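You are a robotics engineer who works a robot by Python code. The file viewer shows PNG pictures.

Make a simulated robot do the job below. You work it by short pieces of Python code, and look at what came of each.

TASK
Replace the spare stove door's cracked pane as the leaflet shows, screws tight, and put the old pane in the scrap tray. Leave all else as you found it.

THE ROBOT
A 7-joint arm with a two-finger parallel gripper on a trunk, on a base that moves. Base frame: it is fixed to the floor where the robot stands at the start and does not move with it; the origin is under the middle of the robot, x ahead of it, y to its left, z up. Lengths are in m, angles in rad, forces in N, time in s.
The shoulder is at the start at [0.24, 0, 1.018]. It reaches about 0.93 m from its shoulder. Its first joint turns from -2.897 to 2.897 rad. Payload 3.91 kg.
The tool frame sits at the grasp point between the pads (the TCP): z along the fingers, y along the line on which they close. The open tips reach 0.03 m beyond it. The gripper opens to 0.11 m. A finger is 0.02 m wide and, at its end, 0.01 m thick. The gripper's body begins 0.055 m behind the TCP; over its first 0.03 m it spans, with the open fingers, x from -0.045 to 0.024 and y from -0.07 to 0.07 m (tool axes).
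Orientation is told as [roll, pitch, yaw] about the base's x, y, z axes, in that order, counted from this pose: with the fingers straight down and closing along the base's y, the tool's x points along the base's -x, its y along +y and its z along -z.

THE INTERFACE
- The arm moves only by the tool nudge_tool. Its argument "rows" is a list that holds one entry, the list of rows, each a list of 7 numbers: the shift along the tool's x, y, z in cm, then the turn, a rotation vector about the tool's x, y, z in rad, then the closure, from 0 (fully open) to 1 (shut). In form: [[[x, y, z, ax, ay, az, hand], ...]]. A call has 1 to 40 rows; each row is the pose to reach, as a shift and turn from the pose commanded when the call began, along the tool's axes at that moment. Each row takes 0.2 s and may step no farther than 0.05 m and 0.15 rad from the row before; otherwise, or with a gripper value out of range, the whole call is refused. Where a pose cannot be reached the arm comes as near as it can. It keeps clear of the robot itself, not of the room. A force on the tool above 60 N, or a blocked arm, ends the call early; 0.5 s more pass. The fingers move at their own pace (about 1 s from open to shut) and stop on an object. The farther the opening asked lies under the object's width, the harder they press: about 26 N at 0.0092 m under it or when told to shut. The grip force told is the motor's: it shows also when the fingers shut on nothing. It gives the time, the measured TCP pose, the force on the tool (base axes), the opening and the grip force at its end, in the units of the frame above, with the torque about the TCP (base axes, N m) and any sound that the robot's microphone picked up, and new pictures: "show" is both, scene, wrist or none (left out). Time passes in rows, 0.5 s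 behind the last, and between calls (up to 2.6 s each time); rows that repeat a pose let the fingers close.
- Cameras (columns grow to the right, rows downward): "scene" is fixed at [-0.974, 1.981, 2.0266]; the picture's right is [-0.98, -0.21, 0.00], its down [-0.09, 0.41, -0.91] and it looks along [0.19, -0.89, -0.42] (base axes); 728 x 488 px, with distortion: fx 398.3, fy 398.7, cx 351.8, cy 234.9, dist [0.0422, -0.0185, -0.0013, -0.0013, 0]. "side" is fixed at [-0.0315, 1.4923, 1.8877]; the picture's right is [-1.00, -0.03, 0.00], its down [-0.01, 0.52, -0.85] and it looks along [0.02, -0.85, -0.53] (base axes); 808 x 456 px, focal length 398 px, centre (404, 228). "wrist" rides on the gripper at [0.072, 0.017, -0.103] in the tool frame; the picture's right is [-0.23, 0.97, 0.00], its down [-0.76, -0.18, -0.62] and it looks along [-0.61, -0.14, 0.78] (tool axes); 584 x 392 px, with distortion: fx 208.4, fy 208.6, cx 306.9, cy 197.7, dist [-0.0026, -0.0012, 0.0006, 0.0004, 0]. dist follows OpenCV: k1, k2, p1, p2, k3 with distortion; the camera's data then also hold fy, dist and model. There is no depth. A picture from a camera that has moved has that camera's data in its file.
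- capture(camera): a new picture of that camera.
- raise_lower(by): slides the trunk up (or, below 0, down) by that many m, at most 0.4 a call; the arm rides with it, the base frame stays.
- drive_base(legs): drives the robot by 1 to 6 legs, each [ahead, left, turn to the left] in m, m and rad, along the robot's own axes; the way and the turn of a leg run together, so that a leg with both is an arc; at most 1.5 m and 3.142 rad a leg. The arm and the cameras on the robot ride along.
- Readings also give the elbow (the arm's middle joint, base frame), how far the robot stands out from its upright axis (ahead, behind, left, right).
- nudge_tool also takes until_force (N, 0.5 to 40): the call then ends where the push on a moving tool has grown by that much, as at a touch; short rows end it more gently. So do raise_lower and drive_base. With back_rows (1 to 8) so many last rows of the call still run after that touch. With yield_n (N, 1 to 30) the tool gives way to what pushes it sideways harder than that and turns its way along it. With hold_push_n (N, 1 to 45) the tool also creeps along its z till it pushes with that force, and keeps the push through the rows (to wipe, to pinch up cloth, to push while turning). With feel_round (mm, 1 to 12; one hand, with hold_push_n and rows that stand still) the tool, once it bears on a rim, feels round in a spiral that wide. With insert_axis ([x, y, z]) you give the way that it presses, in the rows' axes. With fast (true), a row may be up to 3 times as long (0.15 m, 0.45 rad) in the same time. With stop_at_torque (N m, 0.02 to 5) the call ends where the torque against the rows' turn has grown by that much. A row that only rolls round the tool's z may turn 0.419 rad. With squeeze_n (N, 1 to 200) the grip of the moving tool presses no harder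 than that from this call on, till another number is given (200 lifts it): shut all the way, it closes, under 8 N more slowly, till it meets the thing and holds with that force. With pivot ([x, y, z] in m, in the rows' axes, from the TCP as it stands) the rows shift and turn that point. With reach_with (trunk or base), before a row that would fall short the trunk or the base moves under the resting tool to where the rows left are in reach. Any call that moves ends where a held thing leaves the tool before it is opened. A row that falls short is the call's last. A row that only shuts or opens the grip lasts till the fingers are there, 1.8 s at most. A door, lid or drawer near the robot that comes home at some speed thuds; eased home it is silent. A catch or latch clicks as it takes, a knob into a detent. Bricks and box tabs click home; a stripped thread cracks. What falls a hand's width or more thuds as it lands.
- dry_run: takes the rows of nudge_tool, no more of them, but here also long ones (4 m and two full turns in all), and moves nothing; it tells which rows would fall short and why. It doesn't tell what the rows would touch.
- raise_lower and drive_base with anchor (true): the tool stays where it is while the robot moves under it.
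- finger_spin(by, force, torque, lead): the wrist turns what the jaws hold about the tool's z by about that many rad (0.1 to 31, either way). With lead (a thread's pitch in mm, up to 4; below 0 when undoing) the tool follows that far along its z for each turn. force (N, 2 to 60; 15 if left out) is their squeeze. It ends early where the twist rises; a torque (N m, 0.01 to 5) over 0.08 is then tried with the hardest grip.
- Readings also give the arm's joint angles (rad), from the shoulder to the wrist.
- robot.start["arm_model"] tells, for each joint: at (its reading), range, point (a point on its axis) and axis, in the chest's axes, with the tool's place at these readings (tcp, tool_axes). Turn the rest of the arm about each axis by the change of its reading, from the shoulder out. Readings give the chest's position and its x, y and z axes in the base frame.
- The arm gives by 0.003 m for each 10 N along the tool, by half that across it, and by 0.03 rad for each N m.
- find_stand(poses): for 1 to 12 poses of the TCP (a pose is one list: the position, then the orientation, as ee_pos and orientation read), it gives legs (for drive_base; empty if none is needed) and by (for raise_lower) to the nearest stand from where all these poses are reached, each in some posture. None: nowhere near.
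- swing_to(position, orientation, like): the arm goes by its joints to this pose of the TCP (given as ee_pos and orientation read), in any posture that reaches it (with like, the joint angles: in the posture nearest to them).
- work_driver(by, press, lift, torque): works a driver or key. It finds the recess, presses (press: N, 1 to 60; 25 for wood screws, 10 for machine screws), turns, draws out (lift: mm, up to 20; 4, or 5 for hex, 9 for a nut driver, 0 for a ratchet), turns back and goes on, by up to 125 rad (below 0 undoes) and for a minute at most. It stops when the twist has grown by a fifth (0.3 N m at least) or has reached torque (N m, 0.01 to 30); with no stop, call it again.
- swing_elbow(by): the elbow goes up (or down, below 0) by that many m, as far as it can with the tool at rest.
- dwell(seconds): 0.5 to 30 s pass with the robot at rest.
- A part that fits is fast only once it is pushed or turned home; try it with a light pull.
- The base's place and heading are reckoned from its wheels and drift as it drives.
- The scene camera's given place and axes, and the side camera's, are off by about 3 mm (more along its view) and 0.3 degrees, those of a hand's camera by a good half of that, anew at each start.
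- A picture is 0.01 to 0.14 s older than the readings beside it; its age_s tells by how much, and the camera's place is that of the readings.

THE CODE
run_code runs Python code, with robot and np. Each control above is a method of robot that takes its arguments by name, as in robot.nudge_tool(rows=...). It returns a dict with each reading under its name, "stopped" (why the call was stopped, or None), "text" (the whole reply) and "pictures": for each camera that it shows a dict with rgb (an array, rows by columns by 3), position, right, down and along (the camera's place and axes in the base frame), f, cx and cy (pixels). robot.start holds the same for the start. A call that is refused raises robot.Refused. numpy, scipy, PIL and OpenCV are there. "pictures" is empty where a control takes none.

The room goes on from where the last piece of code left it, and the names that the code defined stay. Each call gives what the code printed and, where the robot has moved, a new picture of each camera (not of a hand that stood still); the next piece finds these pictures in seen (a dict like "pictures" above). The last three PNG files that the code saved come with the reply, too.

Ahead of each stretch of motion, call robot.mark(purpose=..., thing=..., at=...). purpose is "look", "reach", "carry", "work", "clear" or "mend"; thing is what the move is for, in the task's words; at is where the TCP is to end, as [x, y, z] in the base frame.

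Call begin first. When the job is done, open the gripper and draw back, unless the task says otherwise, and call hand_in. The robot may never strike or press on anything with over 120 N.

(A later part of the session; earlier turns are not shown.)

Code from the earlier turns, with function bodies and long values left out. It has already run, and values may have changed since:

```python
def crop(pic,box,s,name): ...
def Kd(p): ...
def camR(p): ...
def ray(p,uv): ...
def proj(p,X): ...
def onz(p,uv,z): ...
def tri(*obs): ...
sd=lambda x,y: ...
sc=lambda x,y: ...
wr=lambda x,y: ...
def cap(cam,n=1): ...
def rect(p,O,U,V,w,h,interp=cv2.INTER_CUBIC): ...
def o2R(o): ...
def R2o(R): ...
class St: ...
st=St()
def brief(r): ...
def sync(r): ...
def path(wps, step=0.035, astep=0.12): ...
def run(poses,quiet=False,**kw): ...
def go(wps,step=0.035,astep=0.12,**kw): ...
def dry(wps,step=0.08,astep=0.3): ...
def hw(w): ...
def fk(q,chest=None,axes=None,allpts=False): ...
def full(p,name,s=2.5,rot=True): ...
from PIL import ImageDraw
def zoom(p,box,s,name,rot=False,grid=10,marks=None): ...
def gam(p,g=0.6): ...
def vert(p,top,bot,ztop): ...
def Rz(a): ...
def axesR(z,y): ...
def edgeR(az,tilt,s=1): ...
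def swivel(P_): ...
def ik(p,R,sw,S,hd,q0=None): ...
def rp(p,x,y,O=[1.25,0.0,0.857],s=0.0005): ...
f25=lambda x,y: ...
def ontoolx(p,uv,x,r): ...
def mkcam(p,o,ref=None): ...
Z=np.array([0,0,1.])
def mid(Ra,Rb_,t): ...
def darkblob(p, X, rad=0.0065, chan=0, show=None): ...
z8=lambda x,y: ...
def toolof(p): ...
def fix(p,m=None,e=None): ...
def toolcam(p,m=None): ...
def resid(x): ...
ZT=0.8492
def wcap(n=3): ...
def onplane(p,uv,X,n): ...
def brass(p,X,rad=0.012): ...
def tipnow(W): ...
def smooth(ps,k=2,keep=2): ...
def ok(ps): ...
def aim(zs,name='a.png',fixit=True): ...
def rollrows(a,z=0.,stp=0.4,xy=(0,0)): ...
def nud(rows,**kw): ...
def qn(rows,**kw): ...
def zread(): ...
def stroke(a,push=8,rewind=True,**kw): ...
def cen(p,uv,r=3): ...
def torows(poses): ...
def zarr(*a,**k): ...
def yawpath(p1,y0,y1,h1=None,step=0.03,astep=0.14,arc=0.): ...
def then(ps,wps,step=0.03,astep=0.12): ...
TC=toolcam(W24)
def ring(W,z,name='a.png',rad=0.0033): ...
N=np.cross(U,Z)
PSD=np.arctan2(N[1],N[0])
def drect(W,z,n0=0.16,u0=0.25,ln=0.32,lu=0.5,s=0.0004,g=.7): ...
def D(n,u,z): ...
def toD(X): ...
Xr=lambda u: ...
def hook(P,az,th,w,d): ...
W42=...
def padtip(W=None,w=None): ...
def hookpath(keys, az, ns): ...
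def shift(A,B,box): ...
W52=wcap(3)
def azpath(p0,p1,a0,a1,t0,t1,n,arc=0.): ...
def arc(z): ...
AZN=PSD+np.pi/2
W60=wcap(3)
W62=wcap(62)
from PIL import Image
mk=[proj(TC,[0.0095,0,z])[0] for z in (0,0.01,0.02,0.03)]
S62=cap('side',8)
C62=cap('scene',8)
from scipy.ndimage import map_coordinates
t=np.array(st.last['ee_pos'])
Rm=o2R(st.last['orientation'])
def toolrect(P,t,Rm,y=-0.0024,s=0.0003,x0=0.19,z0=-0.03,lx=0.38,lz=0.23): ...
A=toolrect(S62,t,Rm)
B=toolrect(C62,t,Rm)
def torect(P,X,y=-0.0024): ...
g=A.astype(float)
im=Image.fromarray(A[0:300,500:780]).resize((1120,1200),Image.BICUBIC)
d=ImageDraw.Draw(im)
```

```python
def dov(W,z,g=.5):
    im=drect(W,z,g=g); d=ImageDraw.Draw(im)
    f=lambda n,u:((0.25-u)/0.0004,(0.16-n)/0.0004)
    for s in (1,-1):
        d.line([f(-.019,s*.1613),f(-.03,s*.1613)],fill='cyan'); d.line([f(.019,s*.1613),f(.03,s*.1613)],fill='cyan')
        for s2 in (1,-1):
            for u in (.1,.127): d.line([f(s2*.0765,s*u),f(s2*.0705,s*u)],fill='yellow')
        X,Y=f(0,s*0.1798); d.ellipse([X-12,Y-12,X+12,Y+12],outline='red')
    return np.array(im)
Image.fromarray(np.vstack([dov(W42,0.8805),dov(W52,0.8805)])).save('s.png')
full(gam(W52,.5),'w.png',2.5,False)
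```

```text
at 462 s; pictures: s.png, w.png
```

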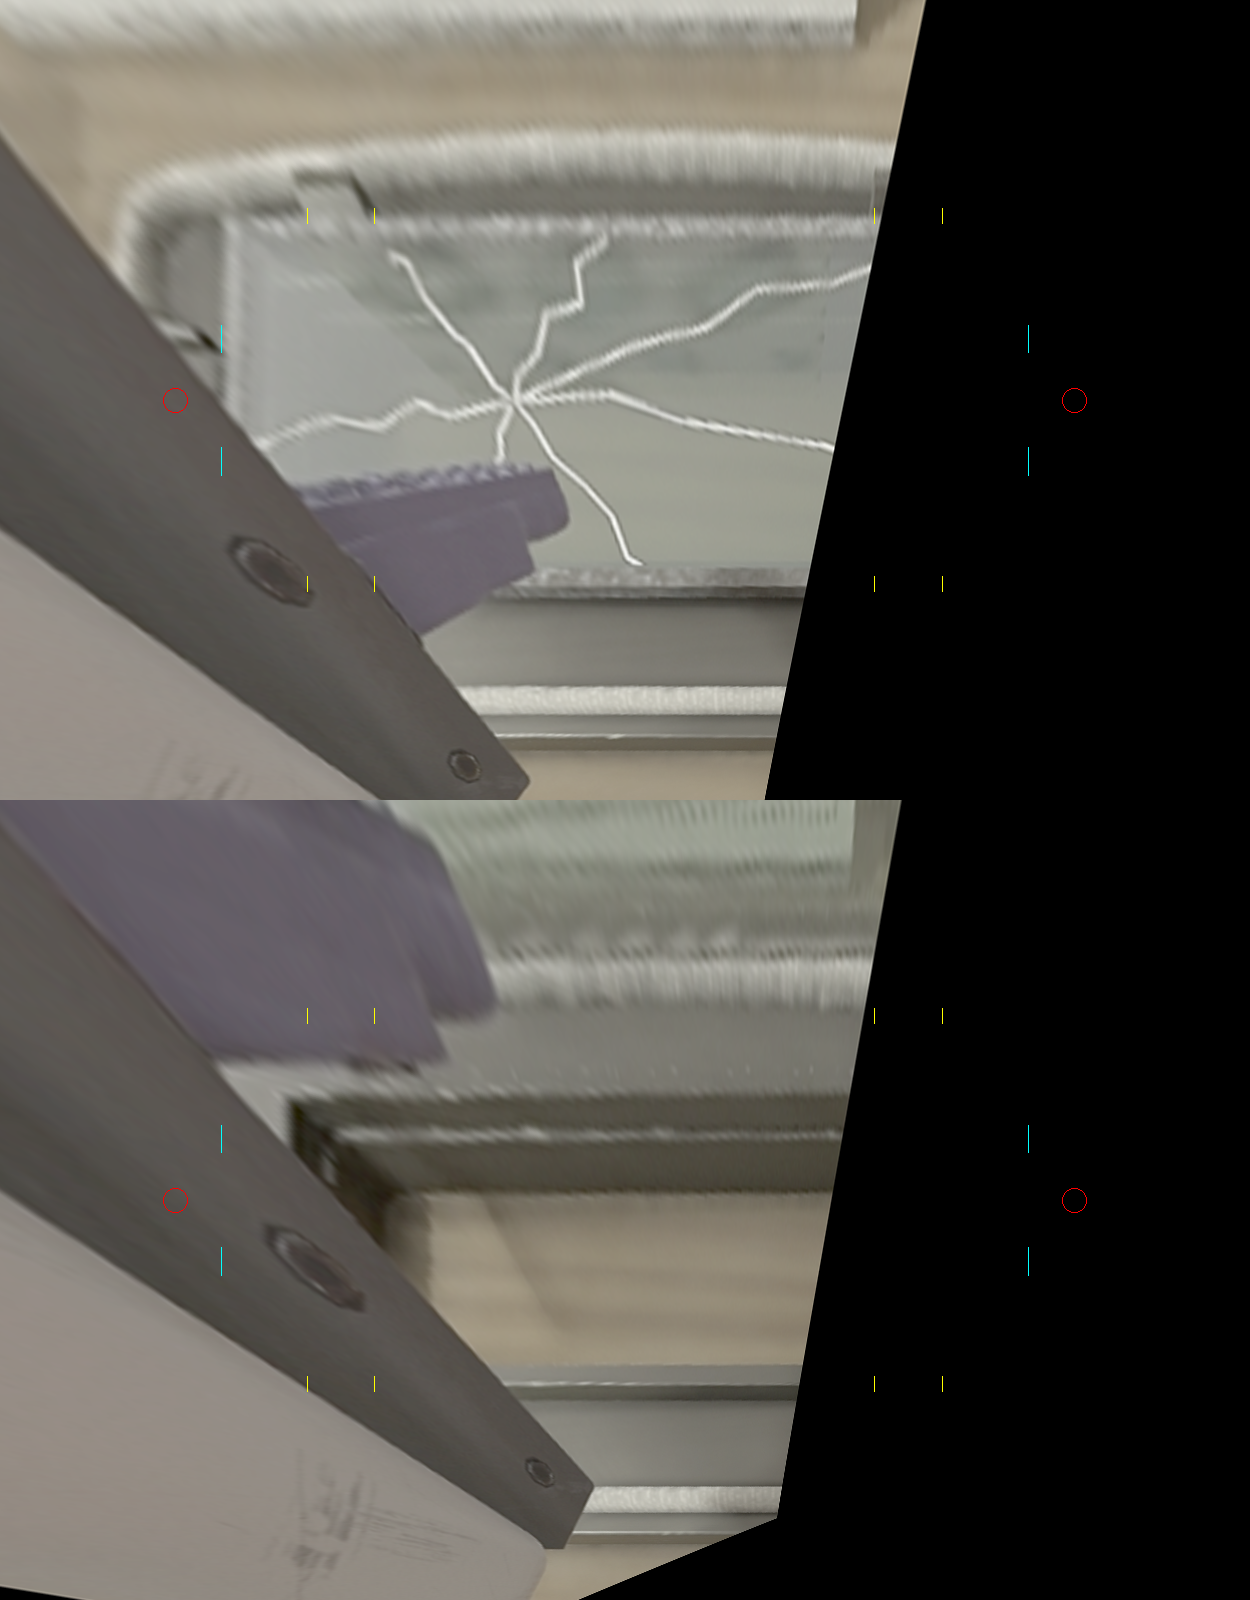

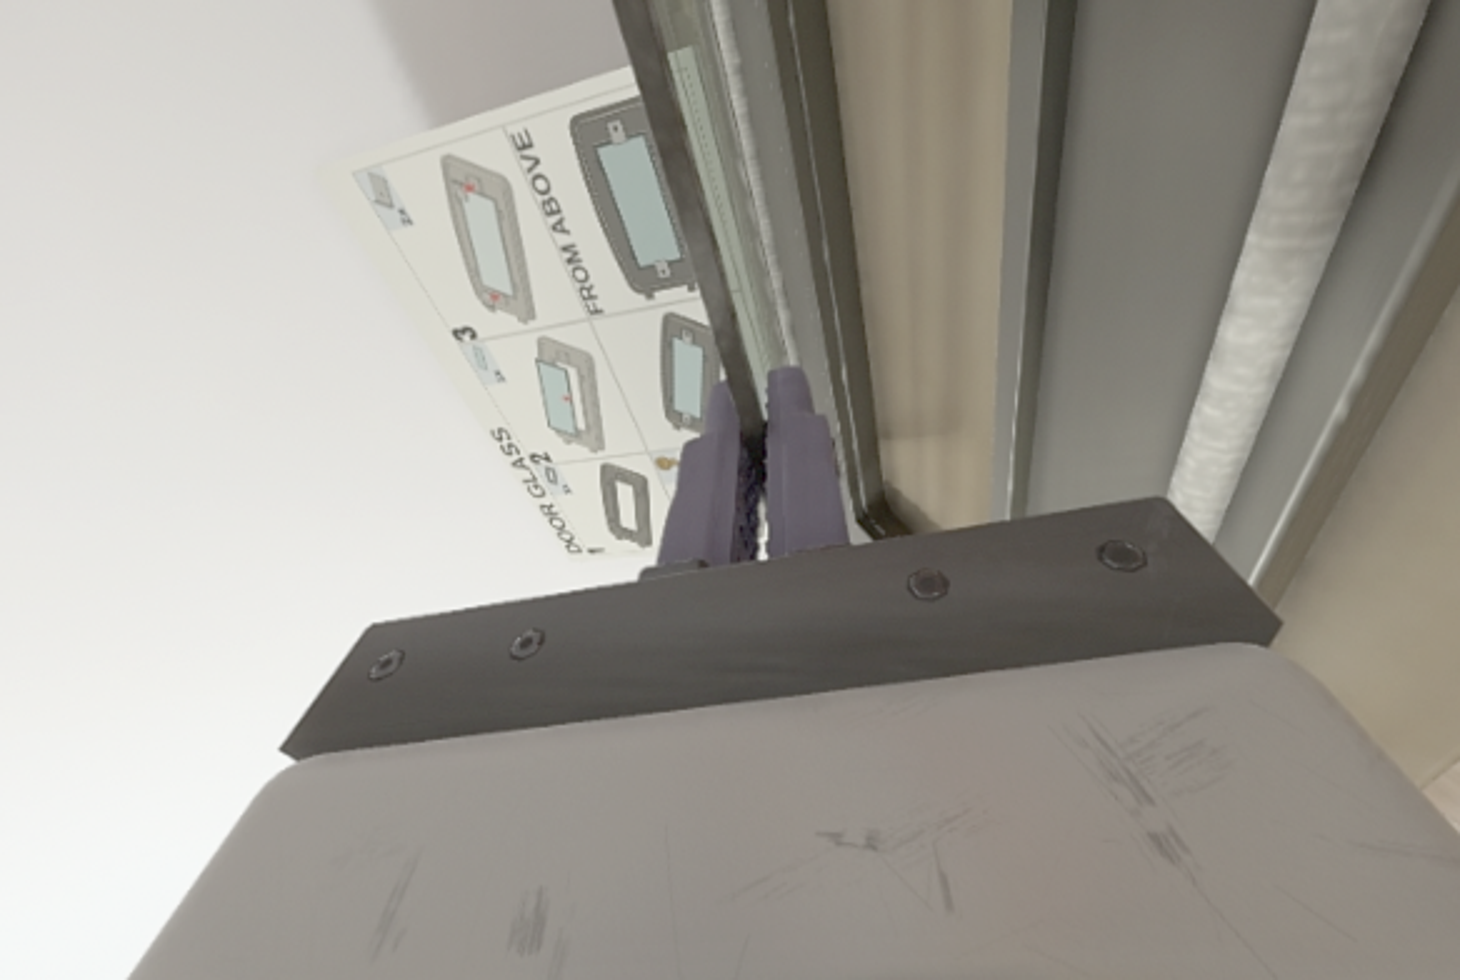

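```python
PC=np.array([[x,0.0025,z] for x in(-.161,.161) for z in(0.017,0.166)])
UO=0.0012
def nearc(phi,back=0.):
    n=0.0765-0.0048*np.sin(phi)-0.148*np.cos(phi)-back; return n,UO,0.876+(0.067-n)*np.tan(phi)
kD=(*nearc(0.5,0.0025),0.5,0.0049,0.013)
pD,RD,_=hook(D(*kD[:3]),PSD,*kD[3:]); print(kD,toD(pD))
p1=st.p+Z*0.062-N*0.008
ps=[]
for s in np.linspace(0,1,9)[1:]:
    tt=s*s*(2-s)
    ps.append((st.p+(p1-st.p)*tt,edgeR(AZN,0.42+0.2*tt,-1),1.0))
ps+=azpath(p1,pD+Z*0.055,AZN,PSD,0.62,0.62,27,0.008)
for s in np.linspace(0,1,6)[1:]:
    tt=1-(1-s)**1.6
    ps.append((pD+Z*(0.055-0.043*tt),edgeR(PSD,0.62-0.12*tt,-1),1.0))
ps=smooth(ps,2,2)
for p,R,h in ps[::2]+ps[-1:]:
    C=np.array([toD(p+R@c) for c in PC]); print(np.round(toD(p),3),'minz %.3f'%C[:,2].min(),'maxn %.3f'%C[:,0].max(),np.round(C[C[:,0].argmax()],3))
print(len(ps),ok(ps))
```

```text
(np.float64(-0.05818346174507534), 0.0012, np.float64(0.9443880368385995), 0.5, 0.0049, 0.013) [-0.0719  0.0012  0.9547]
[0.035 0.311 0.947] minz 0.876 maxn 0.196 [0.196 0.326 0.937]
[0.033 0.311 0.96 ] minz 0.883 maxn 0.194 [0.194 0.459 0.883]
[0.031 0.311 0.978] minz 0.892 maxn 0.192 [0.192 0.454 0.892]
[0.028 0.311 0.997] minz 0.902 maxn 0.189 [0.189 0.324 0.986]
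[0.025 0.306 1.007] minz 0.909 maxn 0.190 [0.19  0.436 0.909]
[0.022 0.295 1.01 ] minz 0.911 maxn 0.193 [0.193 0.416 0.911]
[0.017 0.28  1.011] minz 0.913 maxn 0.197 [0.197 0.388 0.913]
[0.011 0.26  1.013] minz 0.915 maxn 0.200 [0.2   0.348 0.915]
[0.002 0.233 1.014] minz 0.916 maxn 0.202 [0.202 0.295 0.916]
[-0.008  0.201  1.015] minz 0.917 maxn 0.199 [0.199 0.229 0.917]
[-0.02   0.165  1.016] minz 0.918 maxn 0.189 [0.189 0.156 0.918]
[-0.031  0.129  1.016] minz 0.918 maxn 0.173 [0.173 0.081 0.918]
[-0.042  0.095  1.016] minz 0.918 maxn 0.150 [0.15  0.013 0.918]
[-0.051  0.065  1.015] minz 0.917 maxn 0.126 [ 0.126 -0.045  0.917]
[-0.059  0.042  1.014] minz 0.916 maxn 0.104 [ 0.104 -0.089  0.916]
[-0.065  0.024  1.013] minz 0.915 maxn 0.086 [ 0.086 -0.121  0.915]
[-0.069  0.011  1.011] minz 0.913 maxn 0.073 [ 0.073 -0.143  0.913]
[-0.071  0.003  1.005] minz 0.907 maxn 0.062 [ 0.062 -0.158  0.907]
[-0.072  0.001  0.987] minz 0.897 maxn 0.068 [ 0.068 -0.16   0.897]
[-0.072  0.001  0.971] minz 0.888 maxn 0.072 [0.072 0.162 0.888]
[-0.072  0.001  0.967] minz 0.885 maxn 0.073 [0.073 0.162 0.885]
every row is in reach
40 True
at 462 s; pictures: scene, wrist, side
```

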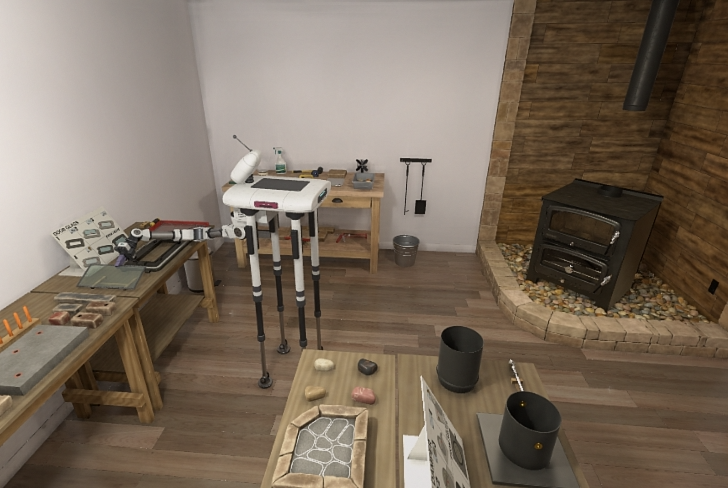

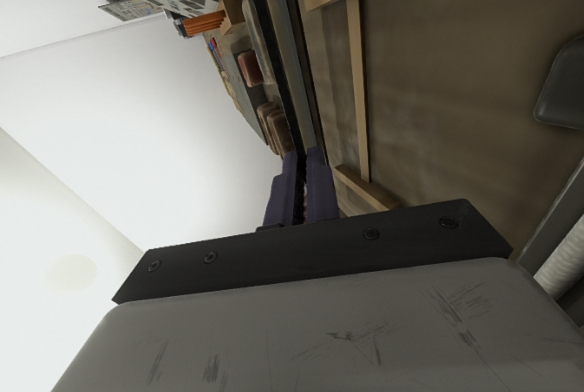

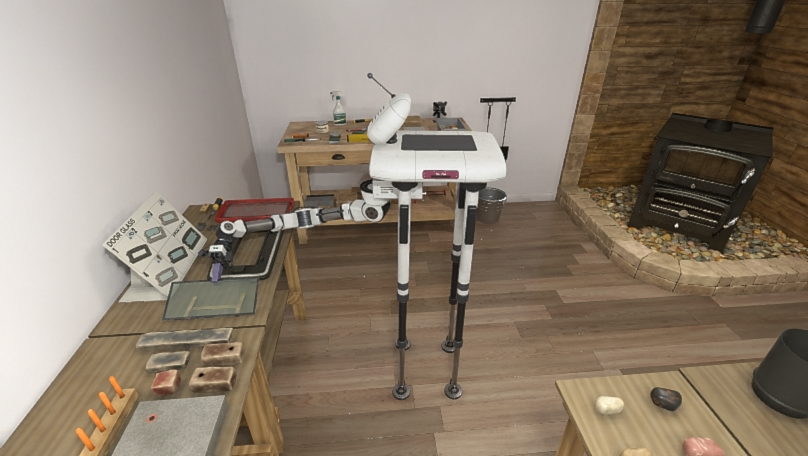

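```python
print(toD(onz(S62,(167,296),ZT)),toD(onz(S62,(207,241),ZT)))
wts=np.sin(np.pi*np.clip((np.arange(40)+1)/33,0,1))**2
ps2=[(p-N*0.022*w,R,h) for (p,R,h),w in zip(ps,wts)]
print(max(toD(p+R@c)[0] for p,R,h in ps2[6:] for c in PC))
if ok(ps2):
    robot.mark(purpose='carry',thing='new pane',at=[float(x) for x in pD])
    r=run(ps2); print(r['ft_torque'])
    W63=wcap(3); S63=cap('side',4)
    a=zarr(gam(W63,.45),(260,110,350,230),6,marks=mk); b=zarr(gam(W62,.45),(260,110,350,230),6,marks=mk)
    Image.fromarray(np.hstack([a,b])).save('w.png'); full(gam(W63,.5),'w2.png',2.5,False)
    zoom(S63,(170,190,310,300),8,'s.png')
```

```text
[0.2488 0.2979 0.8492] [ 0.2195 -0.0885  0.8492]
0.18074172266361033
every row is in reach
time_s: 470.8 | stopped: None | ee_pos: [0.6426, 0.0044, 0.9665] | orientation: [-1.067, -0.002, 1.693] | force: [0.0, -0.7, -5.7] | ft_torque: [-0.05, 0.5, -0.05] | grip_width: 0.0048 | gripper_force: 26.3 | joint angles: [1.114, 1.552, -1.51, 2.391, 0.59, -1.244, -0.255] | elbow: [0.3265, -0.3521, 1.0423] | chest position: [0.036, -0.0463, 1.0488]
   joints allow a turn about the tool's z of : [4.538, -3.316]
[-0.05, 0.5, -0.05]
at 471 s; pictures: scene, wrist, side, w.png, w2.png, s.png
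```

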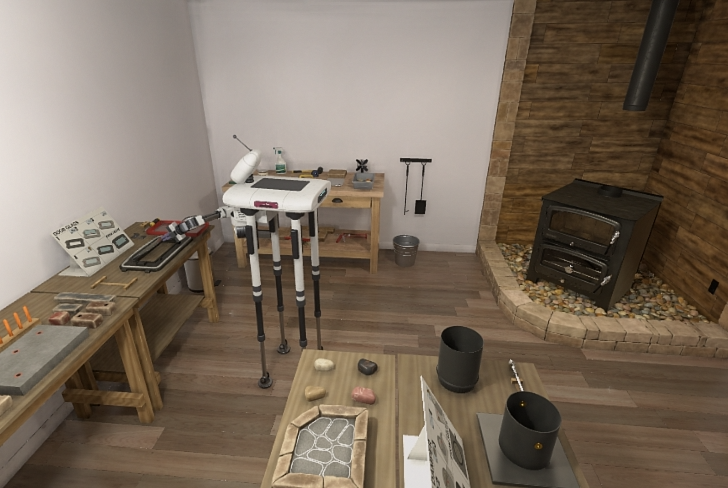

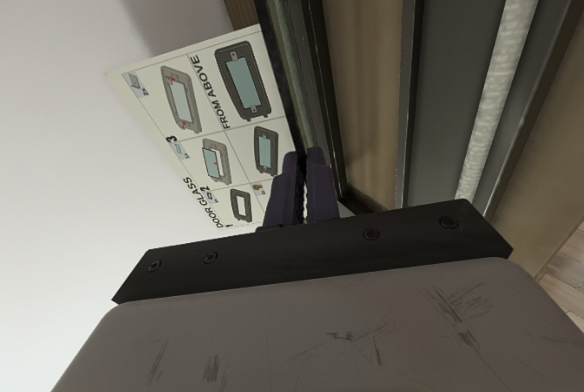

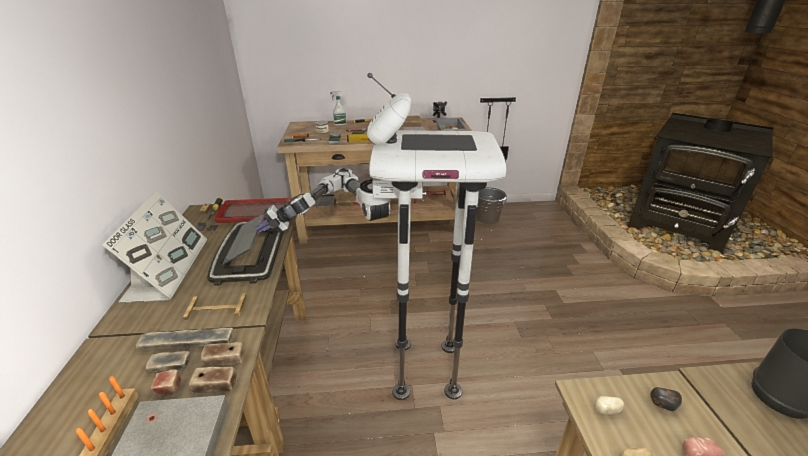

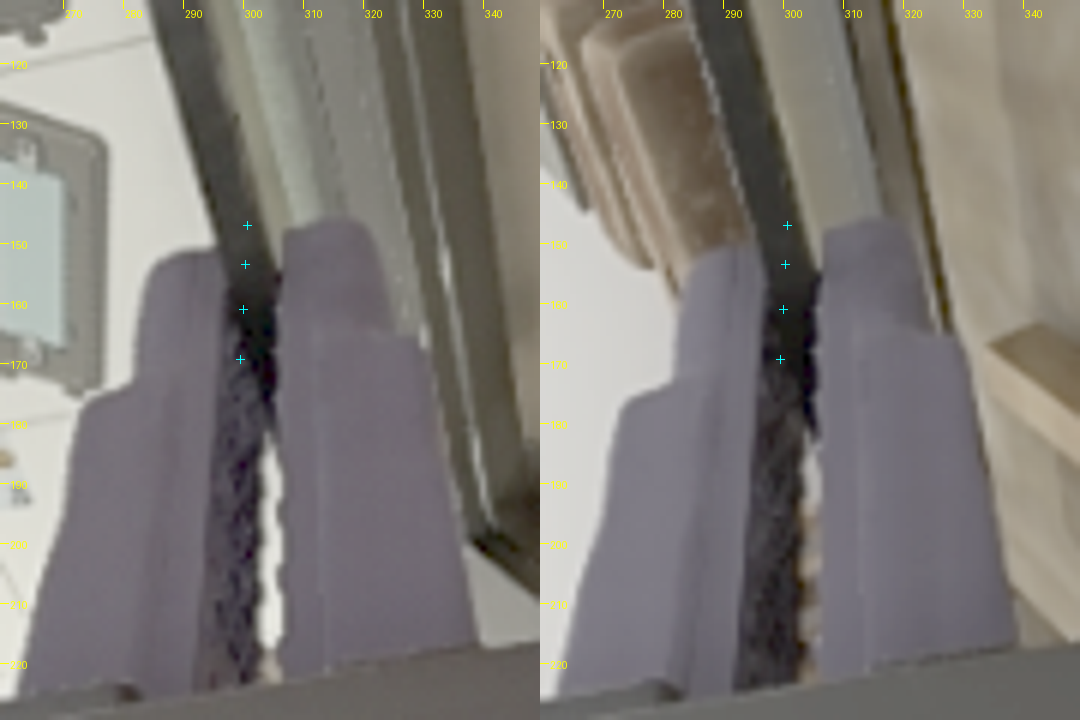

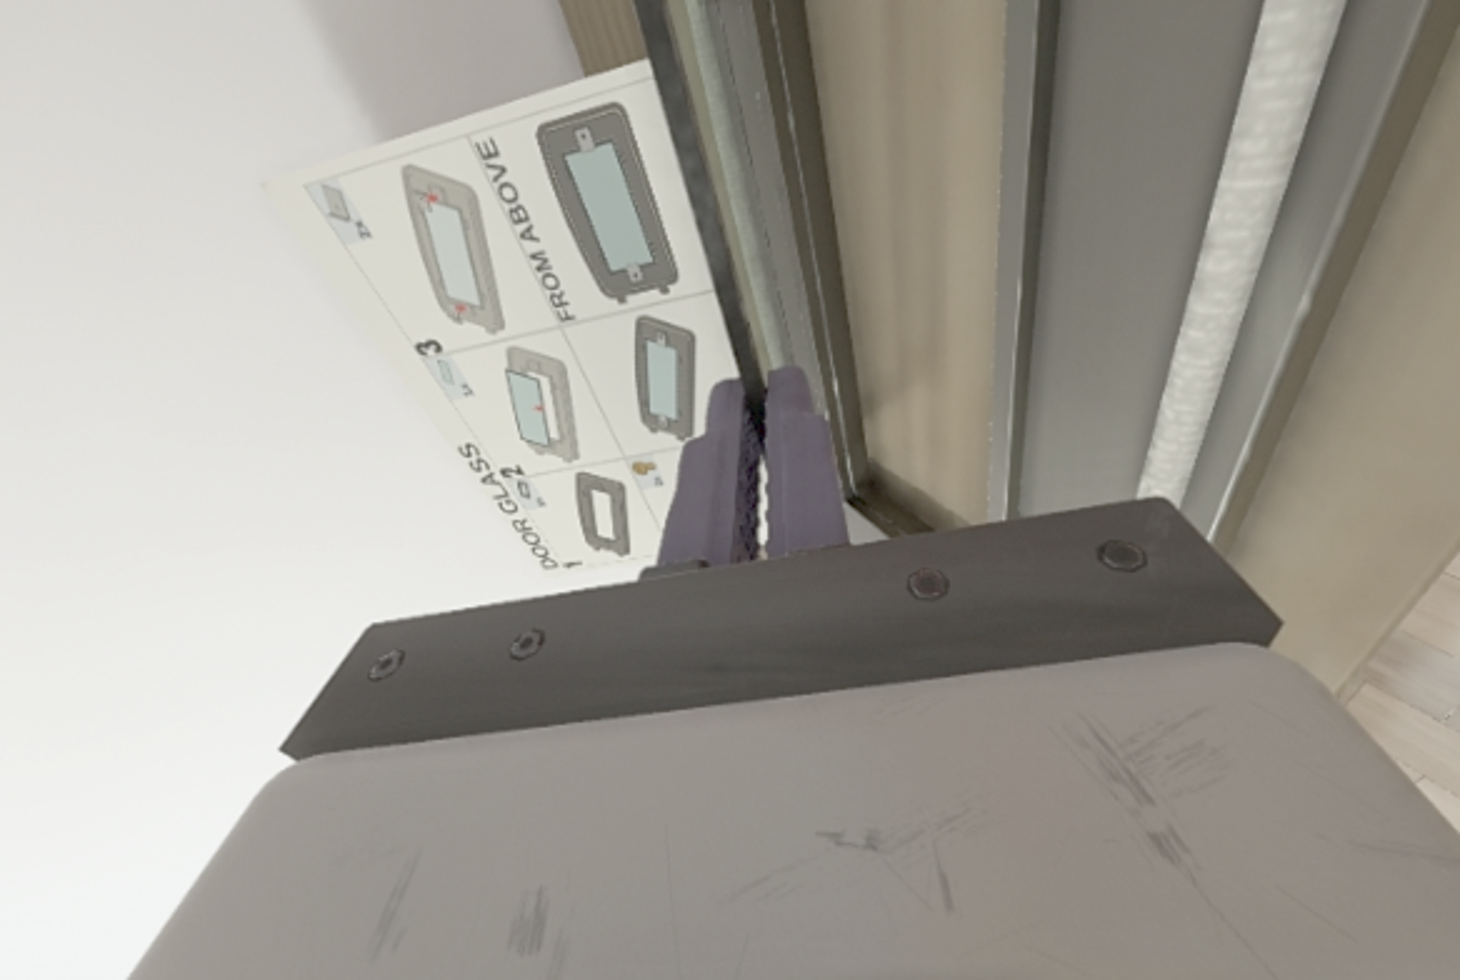

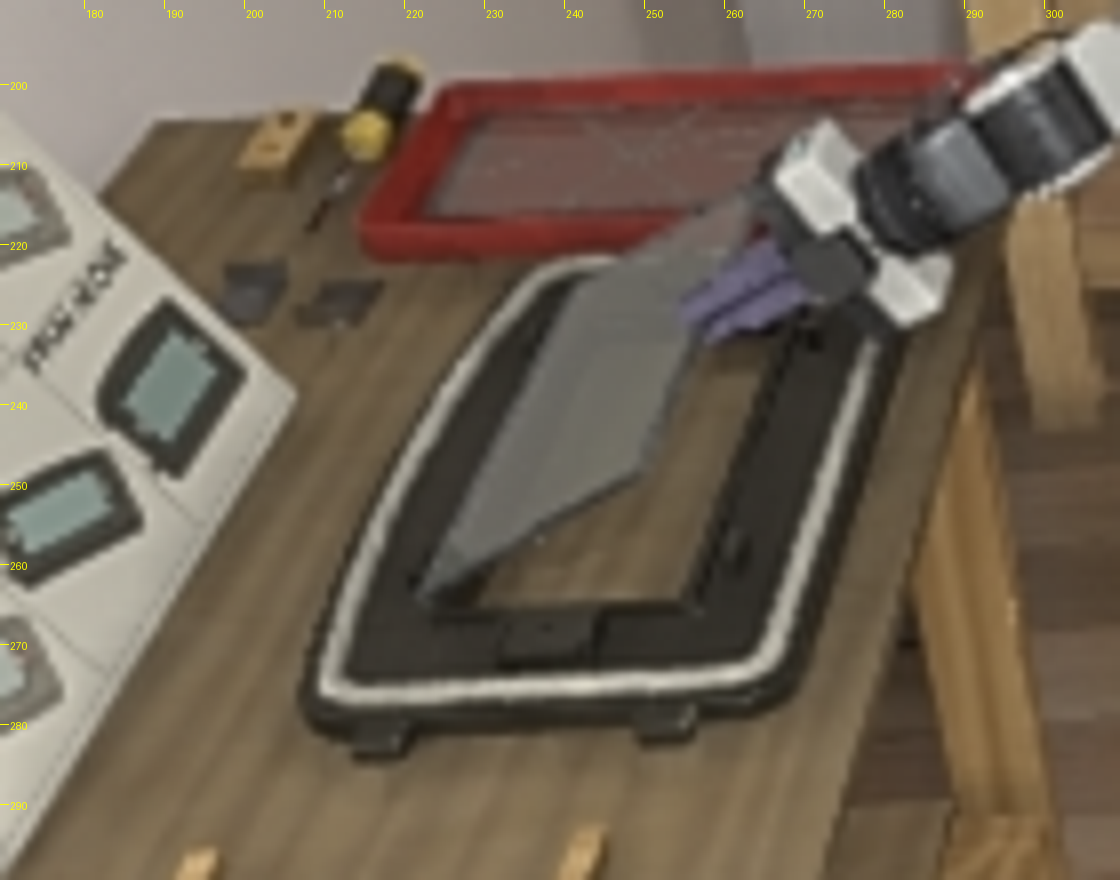

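```python
def edgeprof(W,y,xs,z0=-0.01,z1=0.06):
    zs=np.arange(z0,z1,0.0002); g=(W['rgb']/255.).mean(2); out=[]
    for x in xs:
        pr=0
        for dx in np.linspace(-.005,.005,21):
            uv=proj(TC,[[x+dx,y,z] for z in zs]); pr=pr+map_coordinates(g,uv[:,::-1].T,order=3)
        gr=np.abs(np.gradient(pr)); k=gr.argmax(); a=max(0,k-20); b=k+21; wv=gr[a:b]**2
        out.append((zs[a:b]*wv).sum()/wv.sum())
    return np.round(np.array(out)*1000,1)
xs=[0.025,0.04,0.055,0.07]
for nm,W in (('52',W52),('60',W60),('62',W62),('63',W63)):
    print(nm,edgeprof(W,-0.0024,xs,-0.015,0.035 if nm!='52' else 0.015),edgeprof(W,0.0024,xs,0.003 if nm!='52' else -0.012,0.05 if nm!='52' else 0.02))
print(toD(W63['t']),R2o(W63['R']))
a=zarr(gam(W63,.45),(240,0,340,160),7); b=zarr(gam(W62,.45),(240,0,340,160),7)
Image.fromarray(np.hstack([a,b])).save('w.png')
t=np.array(st.last['ee_pos']); Rm=o2R(st.last['orientation'])
zoom(gam(S63,.7),(200,205,290,285),13,'s.png',marks=list(proj(S63,[t+Rm@c for c in PC]))+list(proj(S63,[D(n,u,.883) for n in (-.0765,.0765) for u in (.1,.127,-.1,-.127)])))
```

```text
52 [ 0.8  0.5 -7.1  0.9] [8.4 9.1 9.2 9.4]
60 [19.7 -9.7 20.5 -8.8] [27.1 27.7 28.1 28.5]
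62 [21.4 20.7 20.  -9.2] [26.8 27.7 27.7 27.7]
63 [ 18.3  18.3 -12.5 -12.8] [27.7 28.  28.3 28.6]
[-0.0716 -0.0002  0.9651] [-1.065  -0.0011  1.6933]
at 471 s; pictures: w.png, s.png
```

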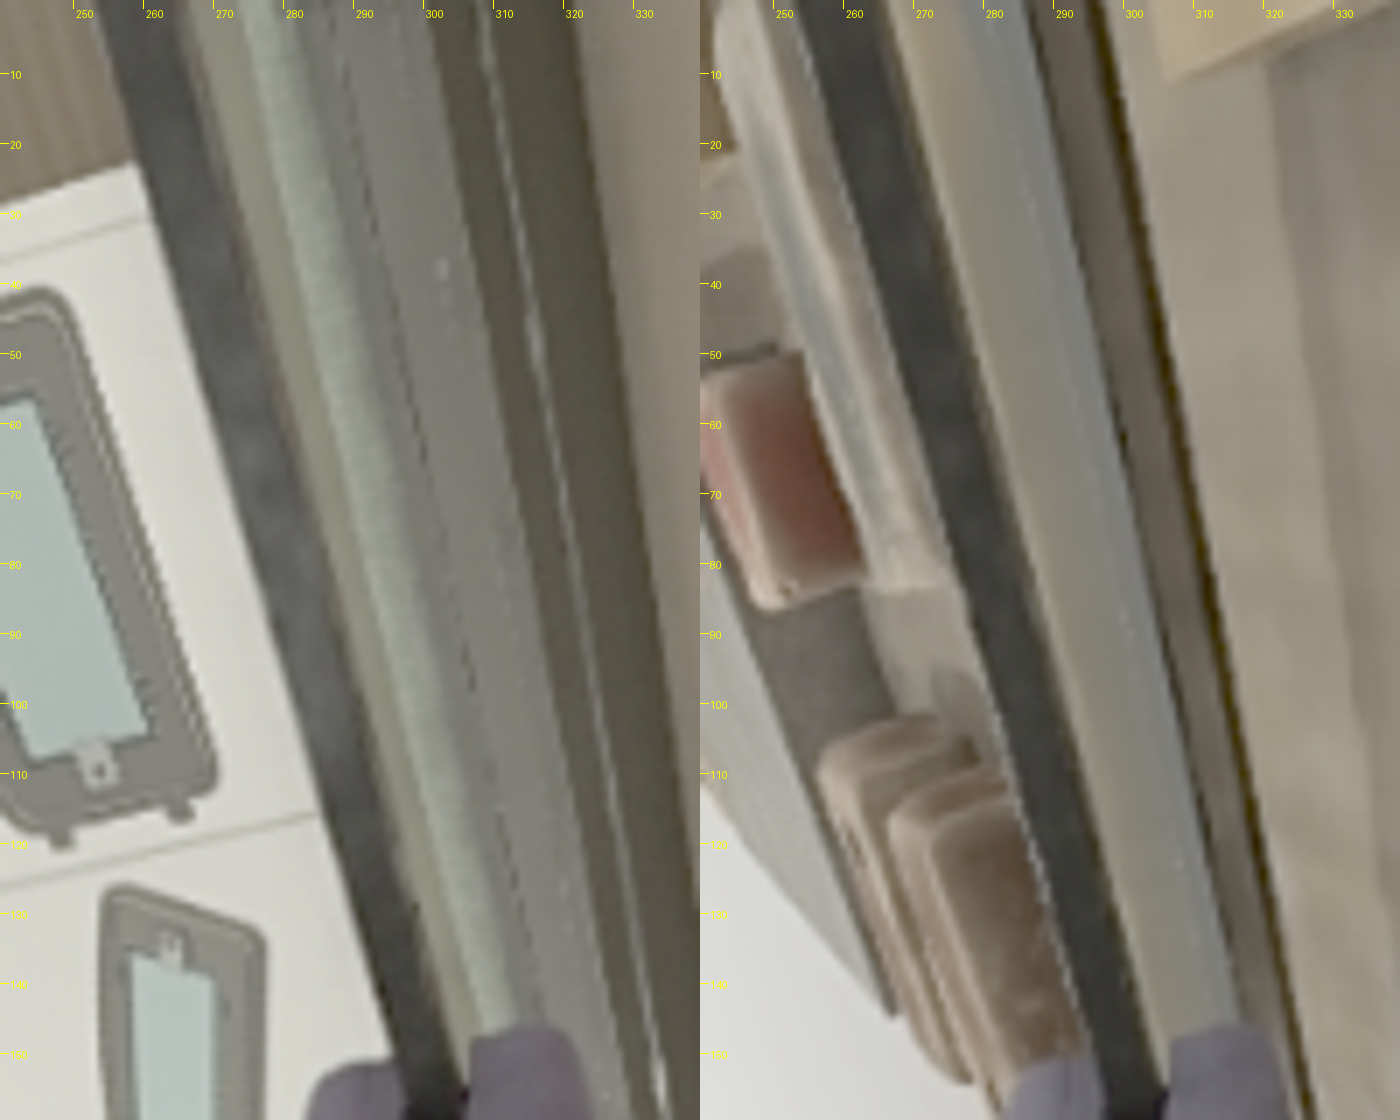

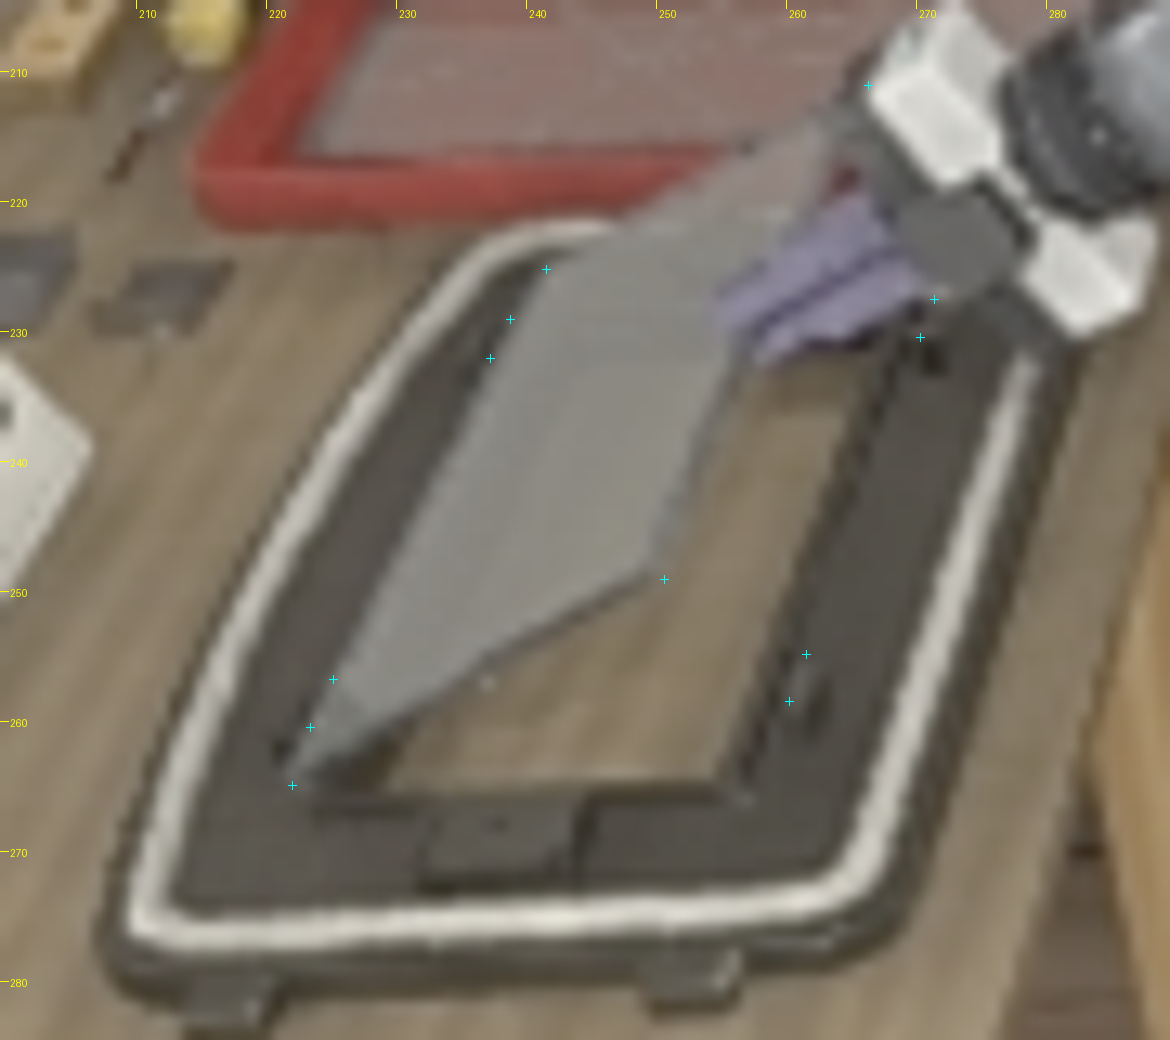

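```python
UO=0.0019
kD=(*nearc(0.5,0.003),0.5,0.0049,0.0105)
pD,RD,_=hook(D(*kD[:3]),PSD,*kD[3:]); print(toD(pD))
robot.mark(purpose='carry',thing='new pane',at=[float(x) for x in pD])
r=go([(pD+Z*0.007,RD,None,0.003),(pD+Z*0.0012,RD,None,0.002)]); print(r['ft_torque'])
W64=wcap(3); print(toD(W64['t']),toD(np.array(r['ee_pos'])))
```

```text
[-0.0746  0.0019  0.9562]
time_s: 472.3 | stopped: None | ee_pos: [0.6396, 0.0051, 0.9578] | orientation: [-1.069, 0.0, 1.694] | force: [-0.9, 0.0, -6.3] | ft_torque: [-0.12, 0.44, 0.01] | grip_width: 0.0048 | gripper_force: 25.9 | joint angles: [1.117, 1.538, -1.532, 2.402, 0.56, -1.248, -0.248] | elbow: [0.3262, -0.3522, 1.0391] | chest position: [0.036, -0.0463, 1.0489]
   joints allow a turn about the tool's z of : [4.363, -3.316]
[-0.12, 0.44, 0.01]
[-0.0747  0.0009  0.9569] [-0.0751  0.0009  0.9578]
at 472 s; pictures: scene, wrist, side
```

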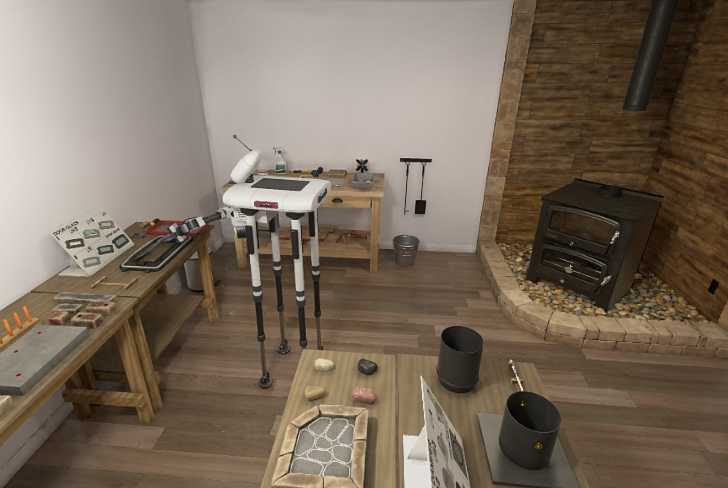

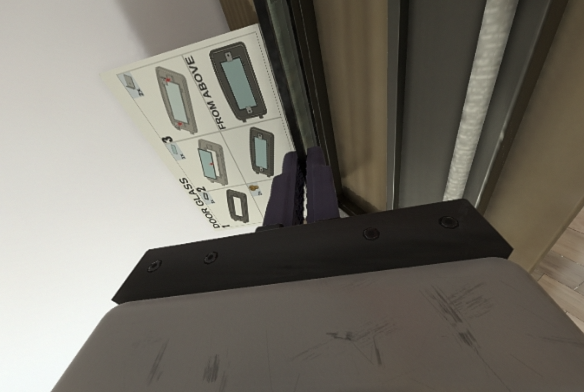

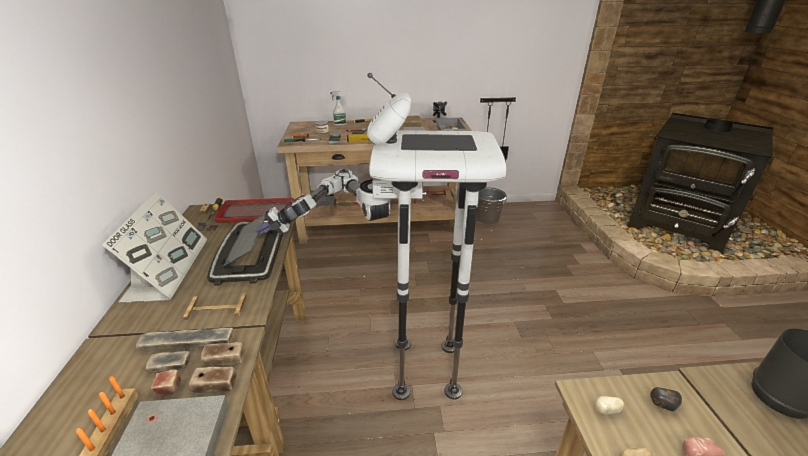

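```python
def key(phi,th,w,d,back=0.,dz=0.):
    n,u,z=nearc(phi,back); return (n,u,z+dz,th,w,d)
ks=[key(0.5,0.5,.0049,.0105,.003,.0012),key(0.48,0.48,.0049,.0105,.003,-.0015),key(0.42,0.42,.0049,.0105,.002,-.002)]
ps=[(p,R,1.0) for p,R,h in hookpath(ks,PSD,[2,4])]
robot.mark(purpose='carry',thing='new pane',at=[float(x) for x in ps[-1][0]])
r=run(ps); print(r['ft_torque'])
W65=wcap(3); print(toD(W65['t']),toD(np.array(r['ee_pos'])),toD(st.p))
print(edgeprof(W65,-0.0024,xs,0.005,0.035),edgeprof(W65,0.0024,xs,0.003,0.05))
S65=cap('side',4)
t=np.array(st.last['ee_pos']); Rm=o2R(st.last['orientation'])
zoom(gam(S65,.7),(200,205,290,285),13,'s.png',marks=list(proj(S65,[t+Rm@c for c in PC])))
full(gam(W65,.5),'w2.png',2.5,False)
```

```text
time_s: 473.9 | stopped: None | ee_pos: [0.6337, 0.0045, 0.9436] | orientation: [-1.155, -0.001, 1.695] | force: [0.5, 0.6, -4.1] | ft_torque: [-0.26, 0.08, 0.06] | grip_width: 0.0048 | gripper_force: 25.0 | joint angles: [1.141, 1.491, -1.614, 2.44, 0.37, -1.23, -0.195] | elbow: [0.3195, -0.3567, 1.0168] | chest position: [0.036, -0.0455, 1.0484]
   joints allow a turn about the tool's z of : [4.363, -3.491]
[-0.26, 0.08, 0.06]
[-0.0815  0.0004  0.9439] [-0.081   0.001   0.9436] [-0.0794  0.0019  0.9421]
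[18.9 19.3 19.2 19.3] [30.1 30.3 30.4 33.2]
at 474 s; pictures: scene, wrist, side, s.png, w2.png
```

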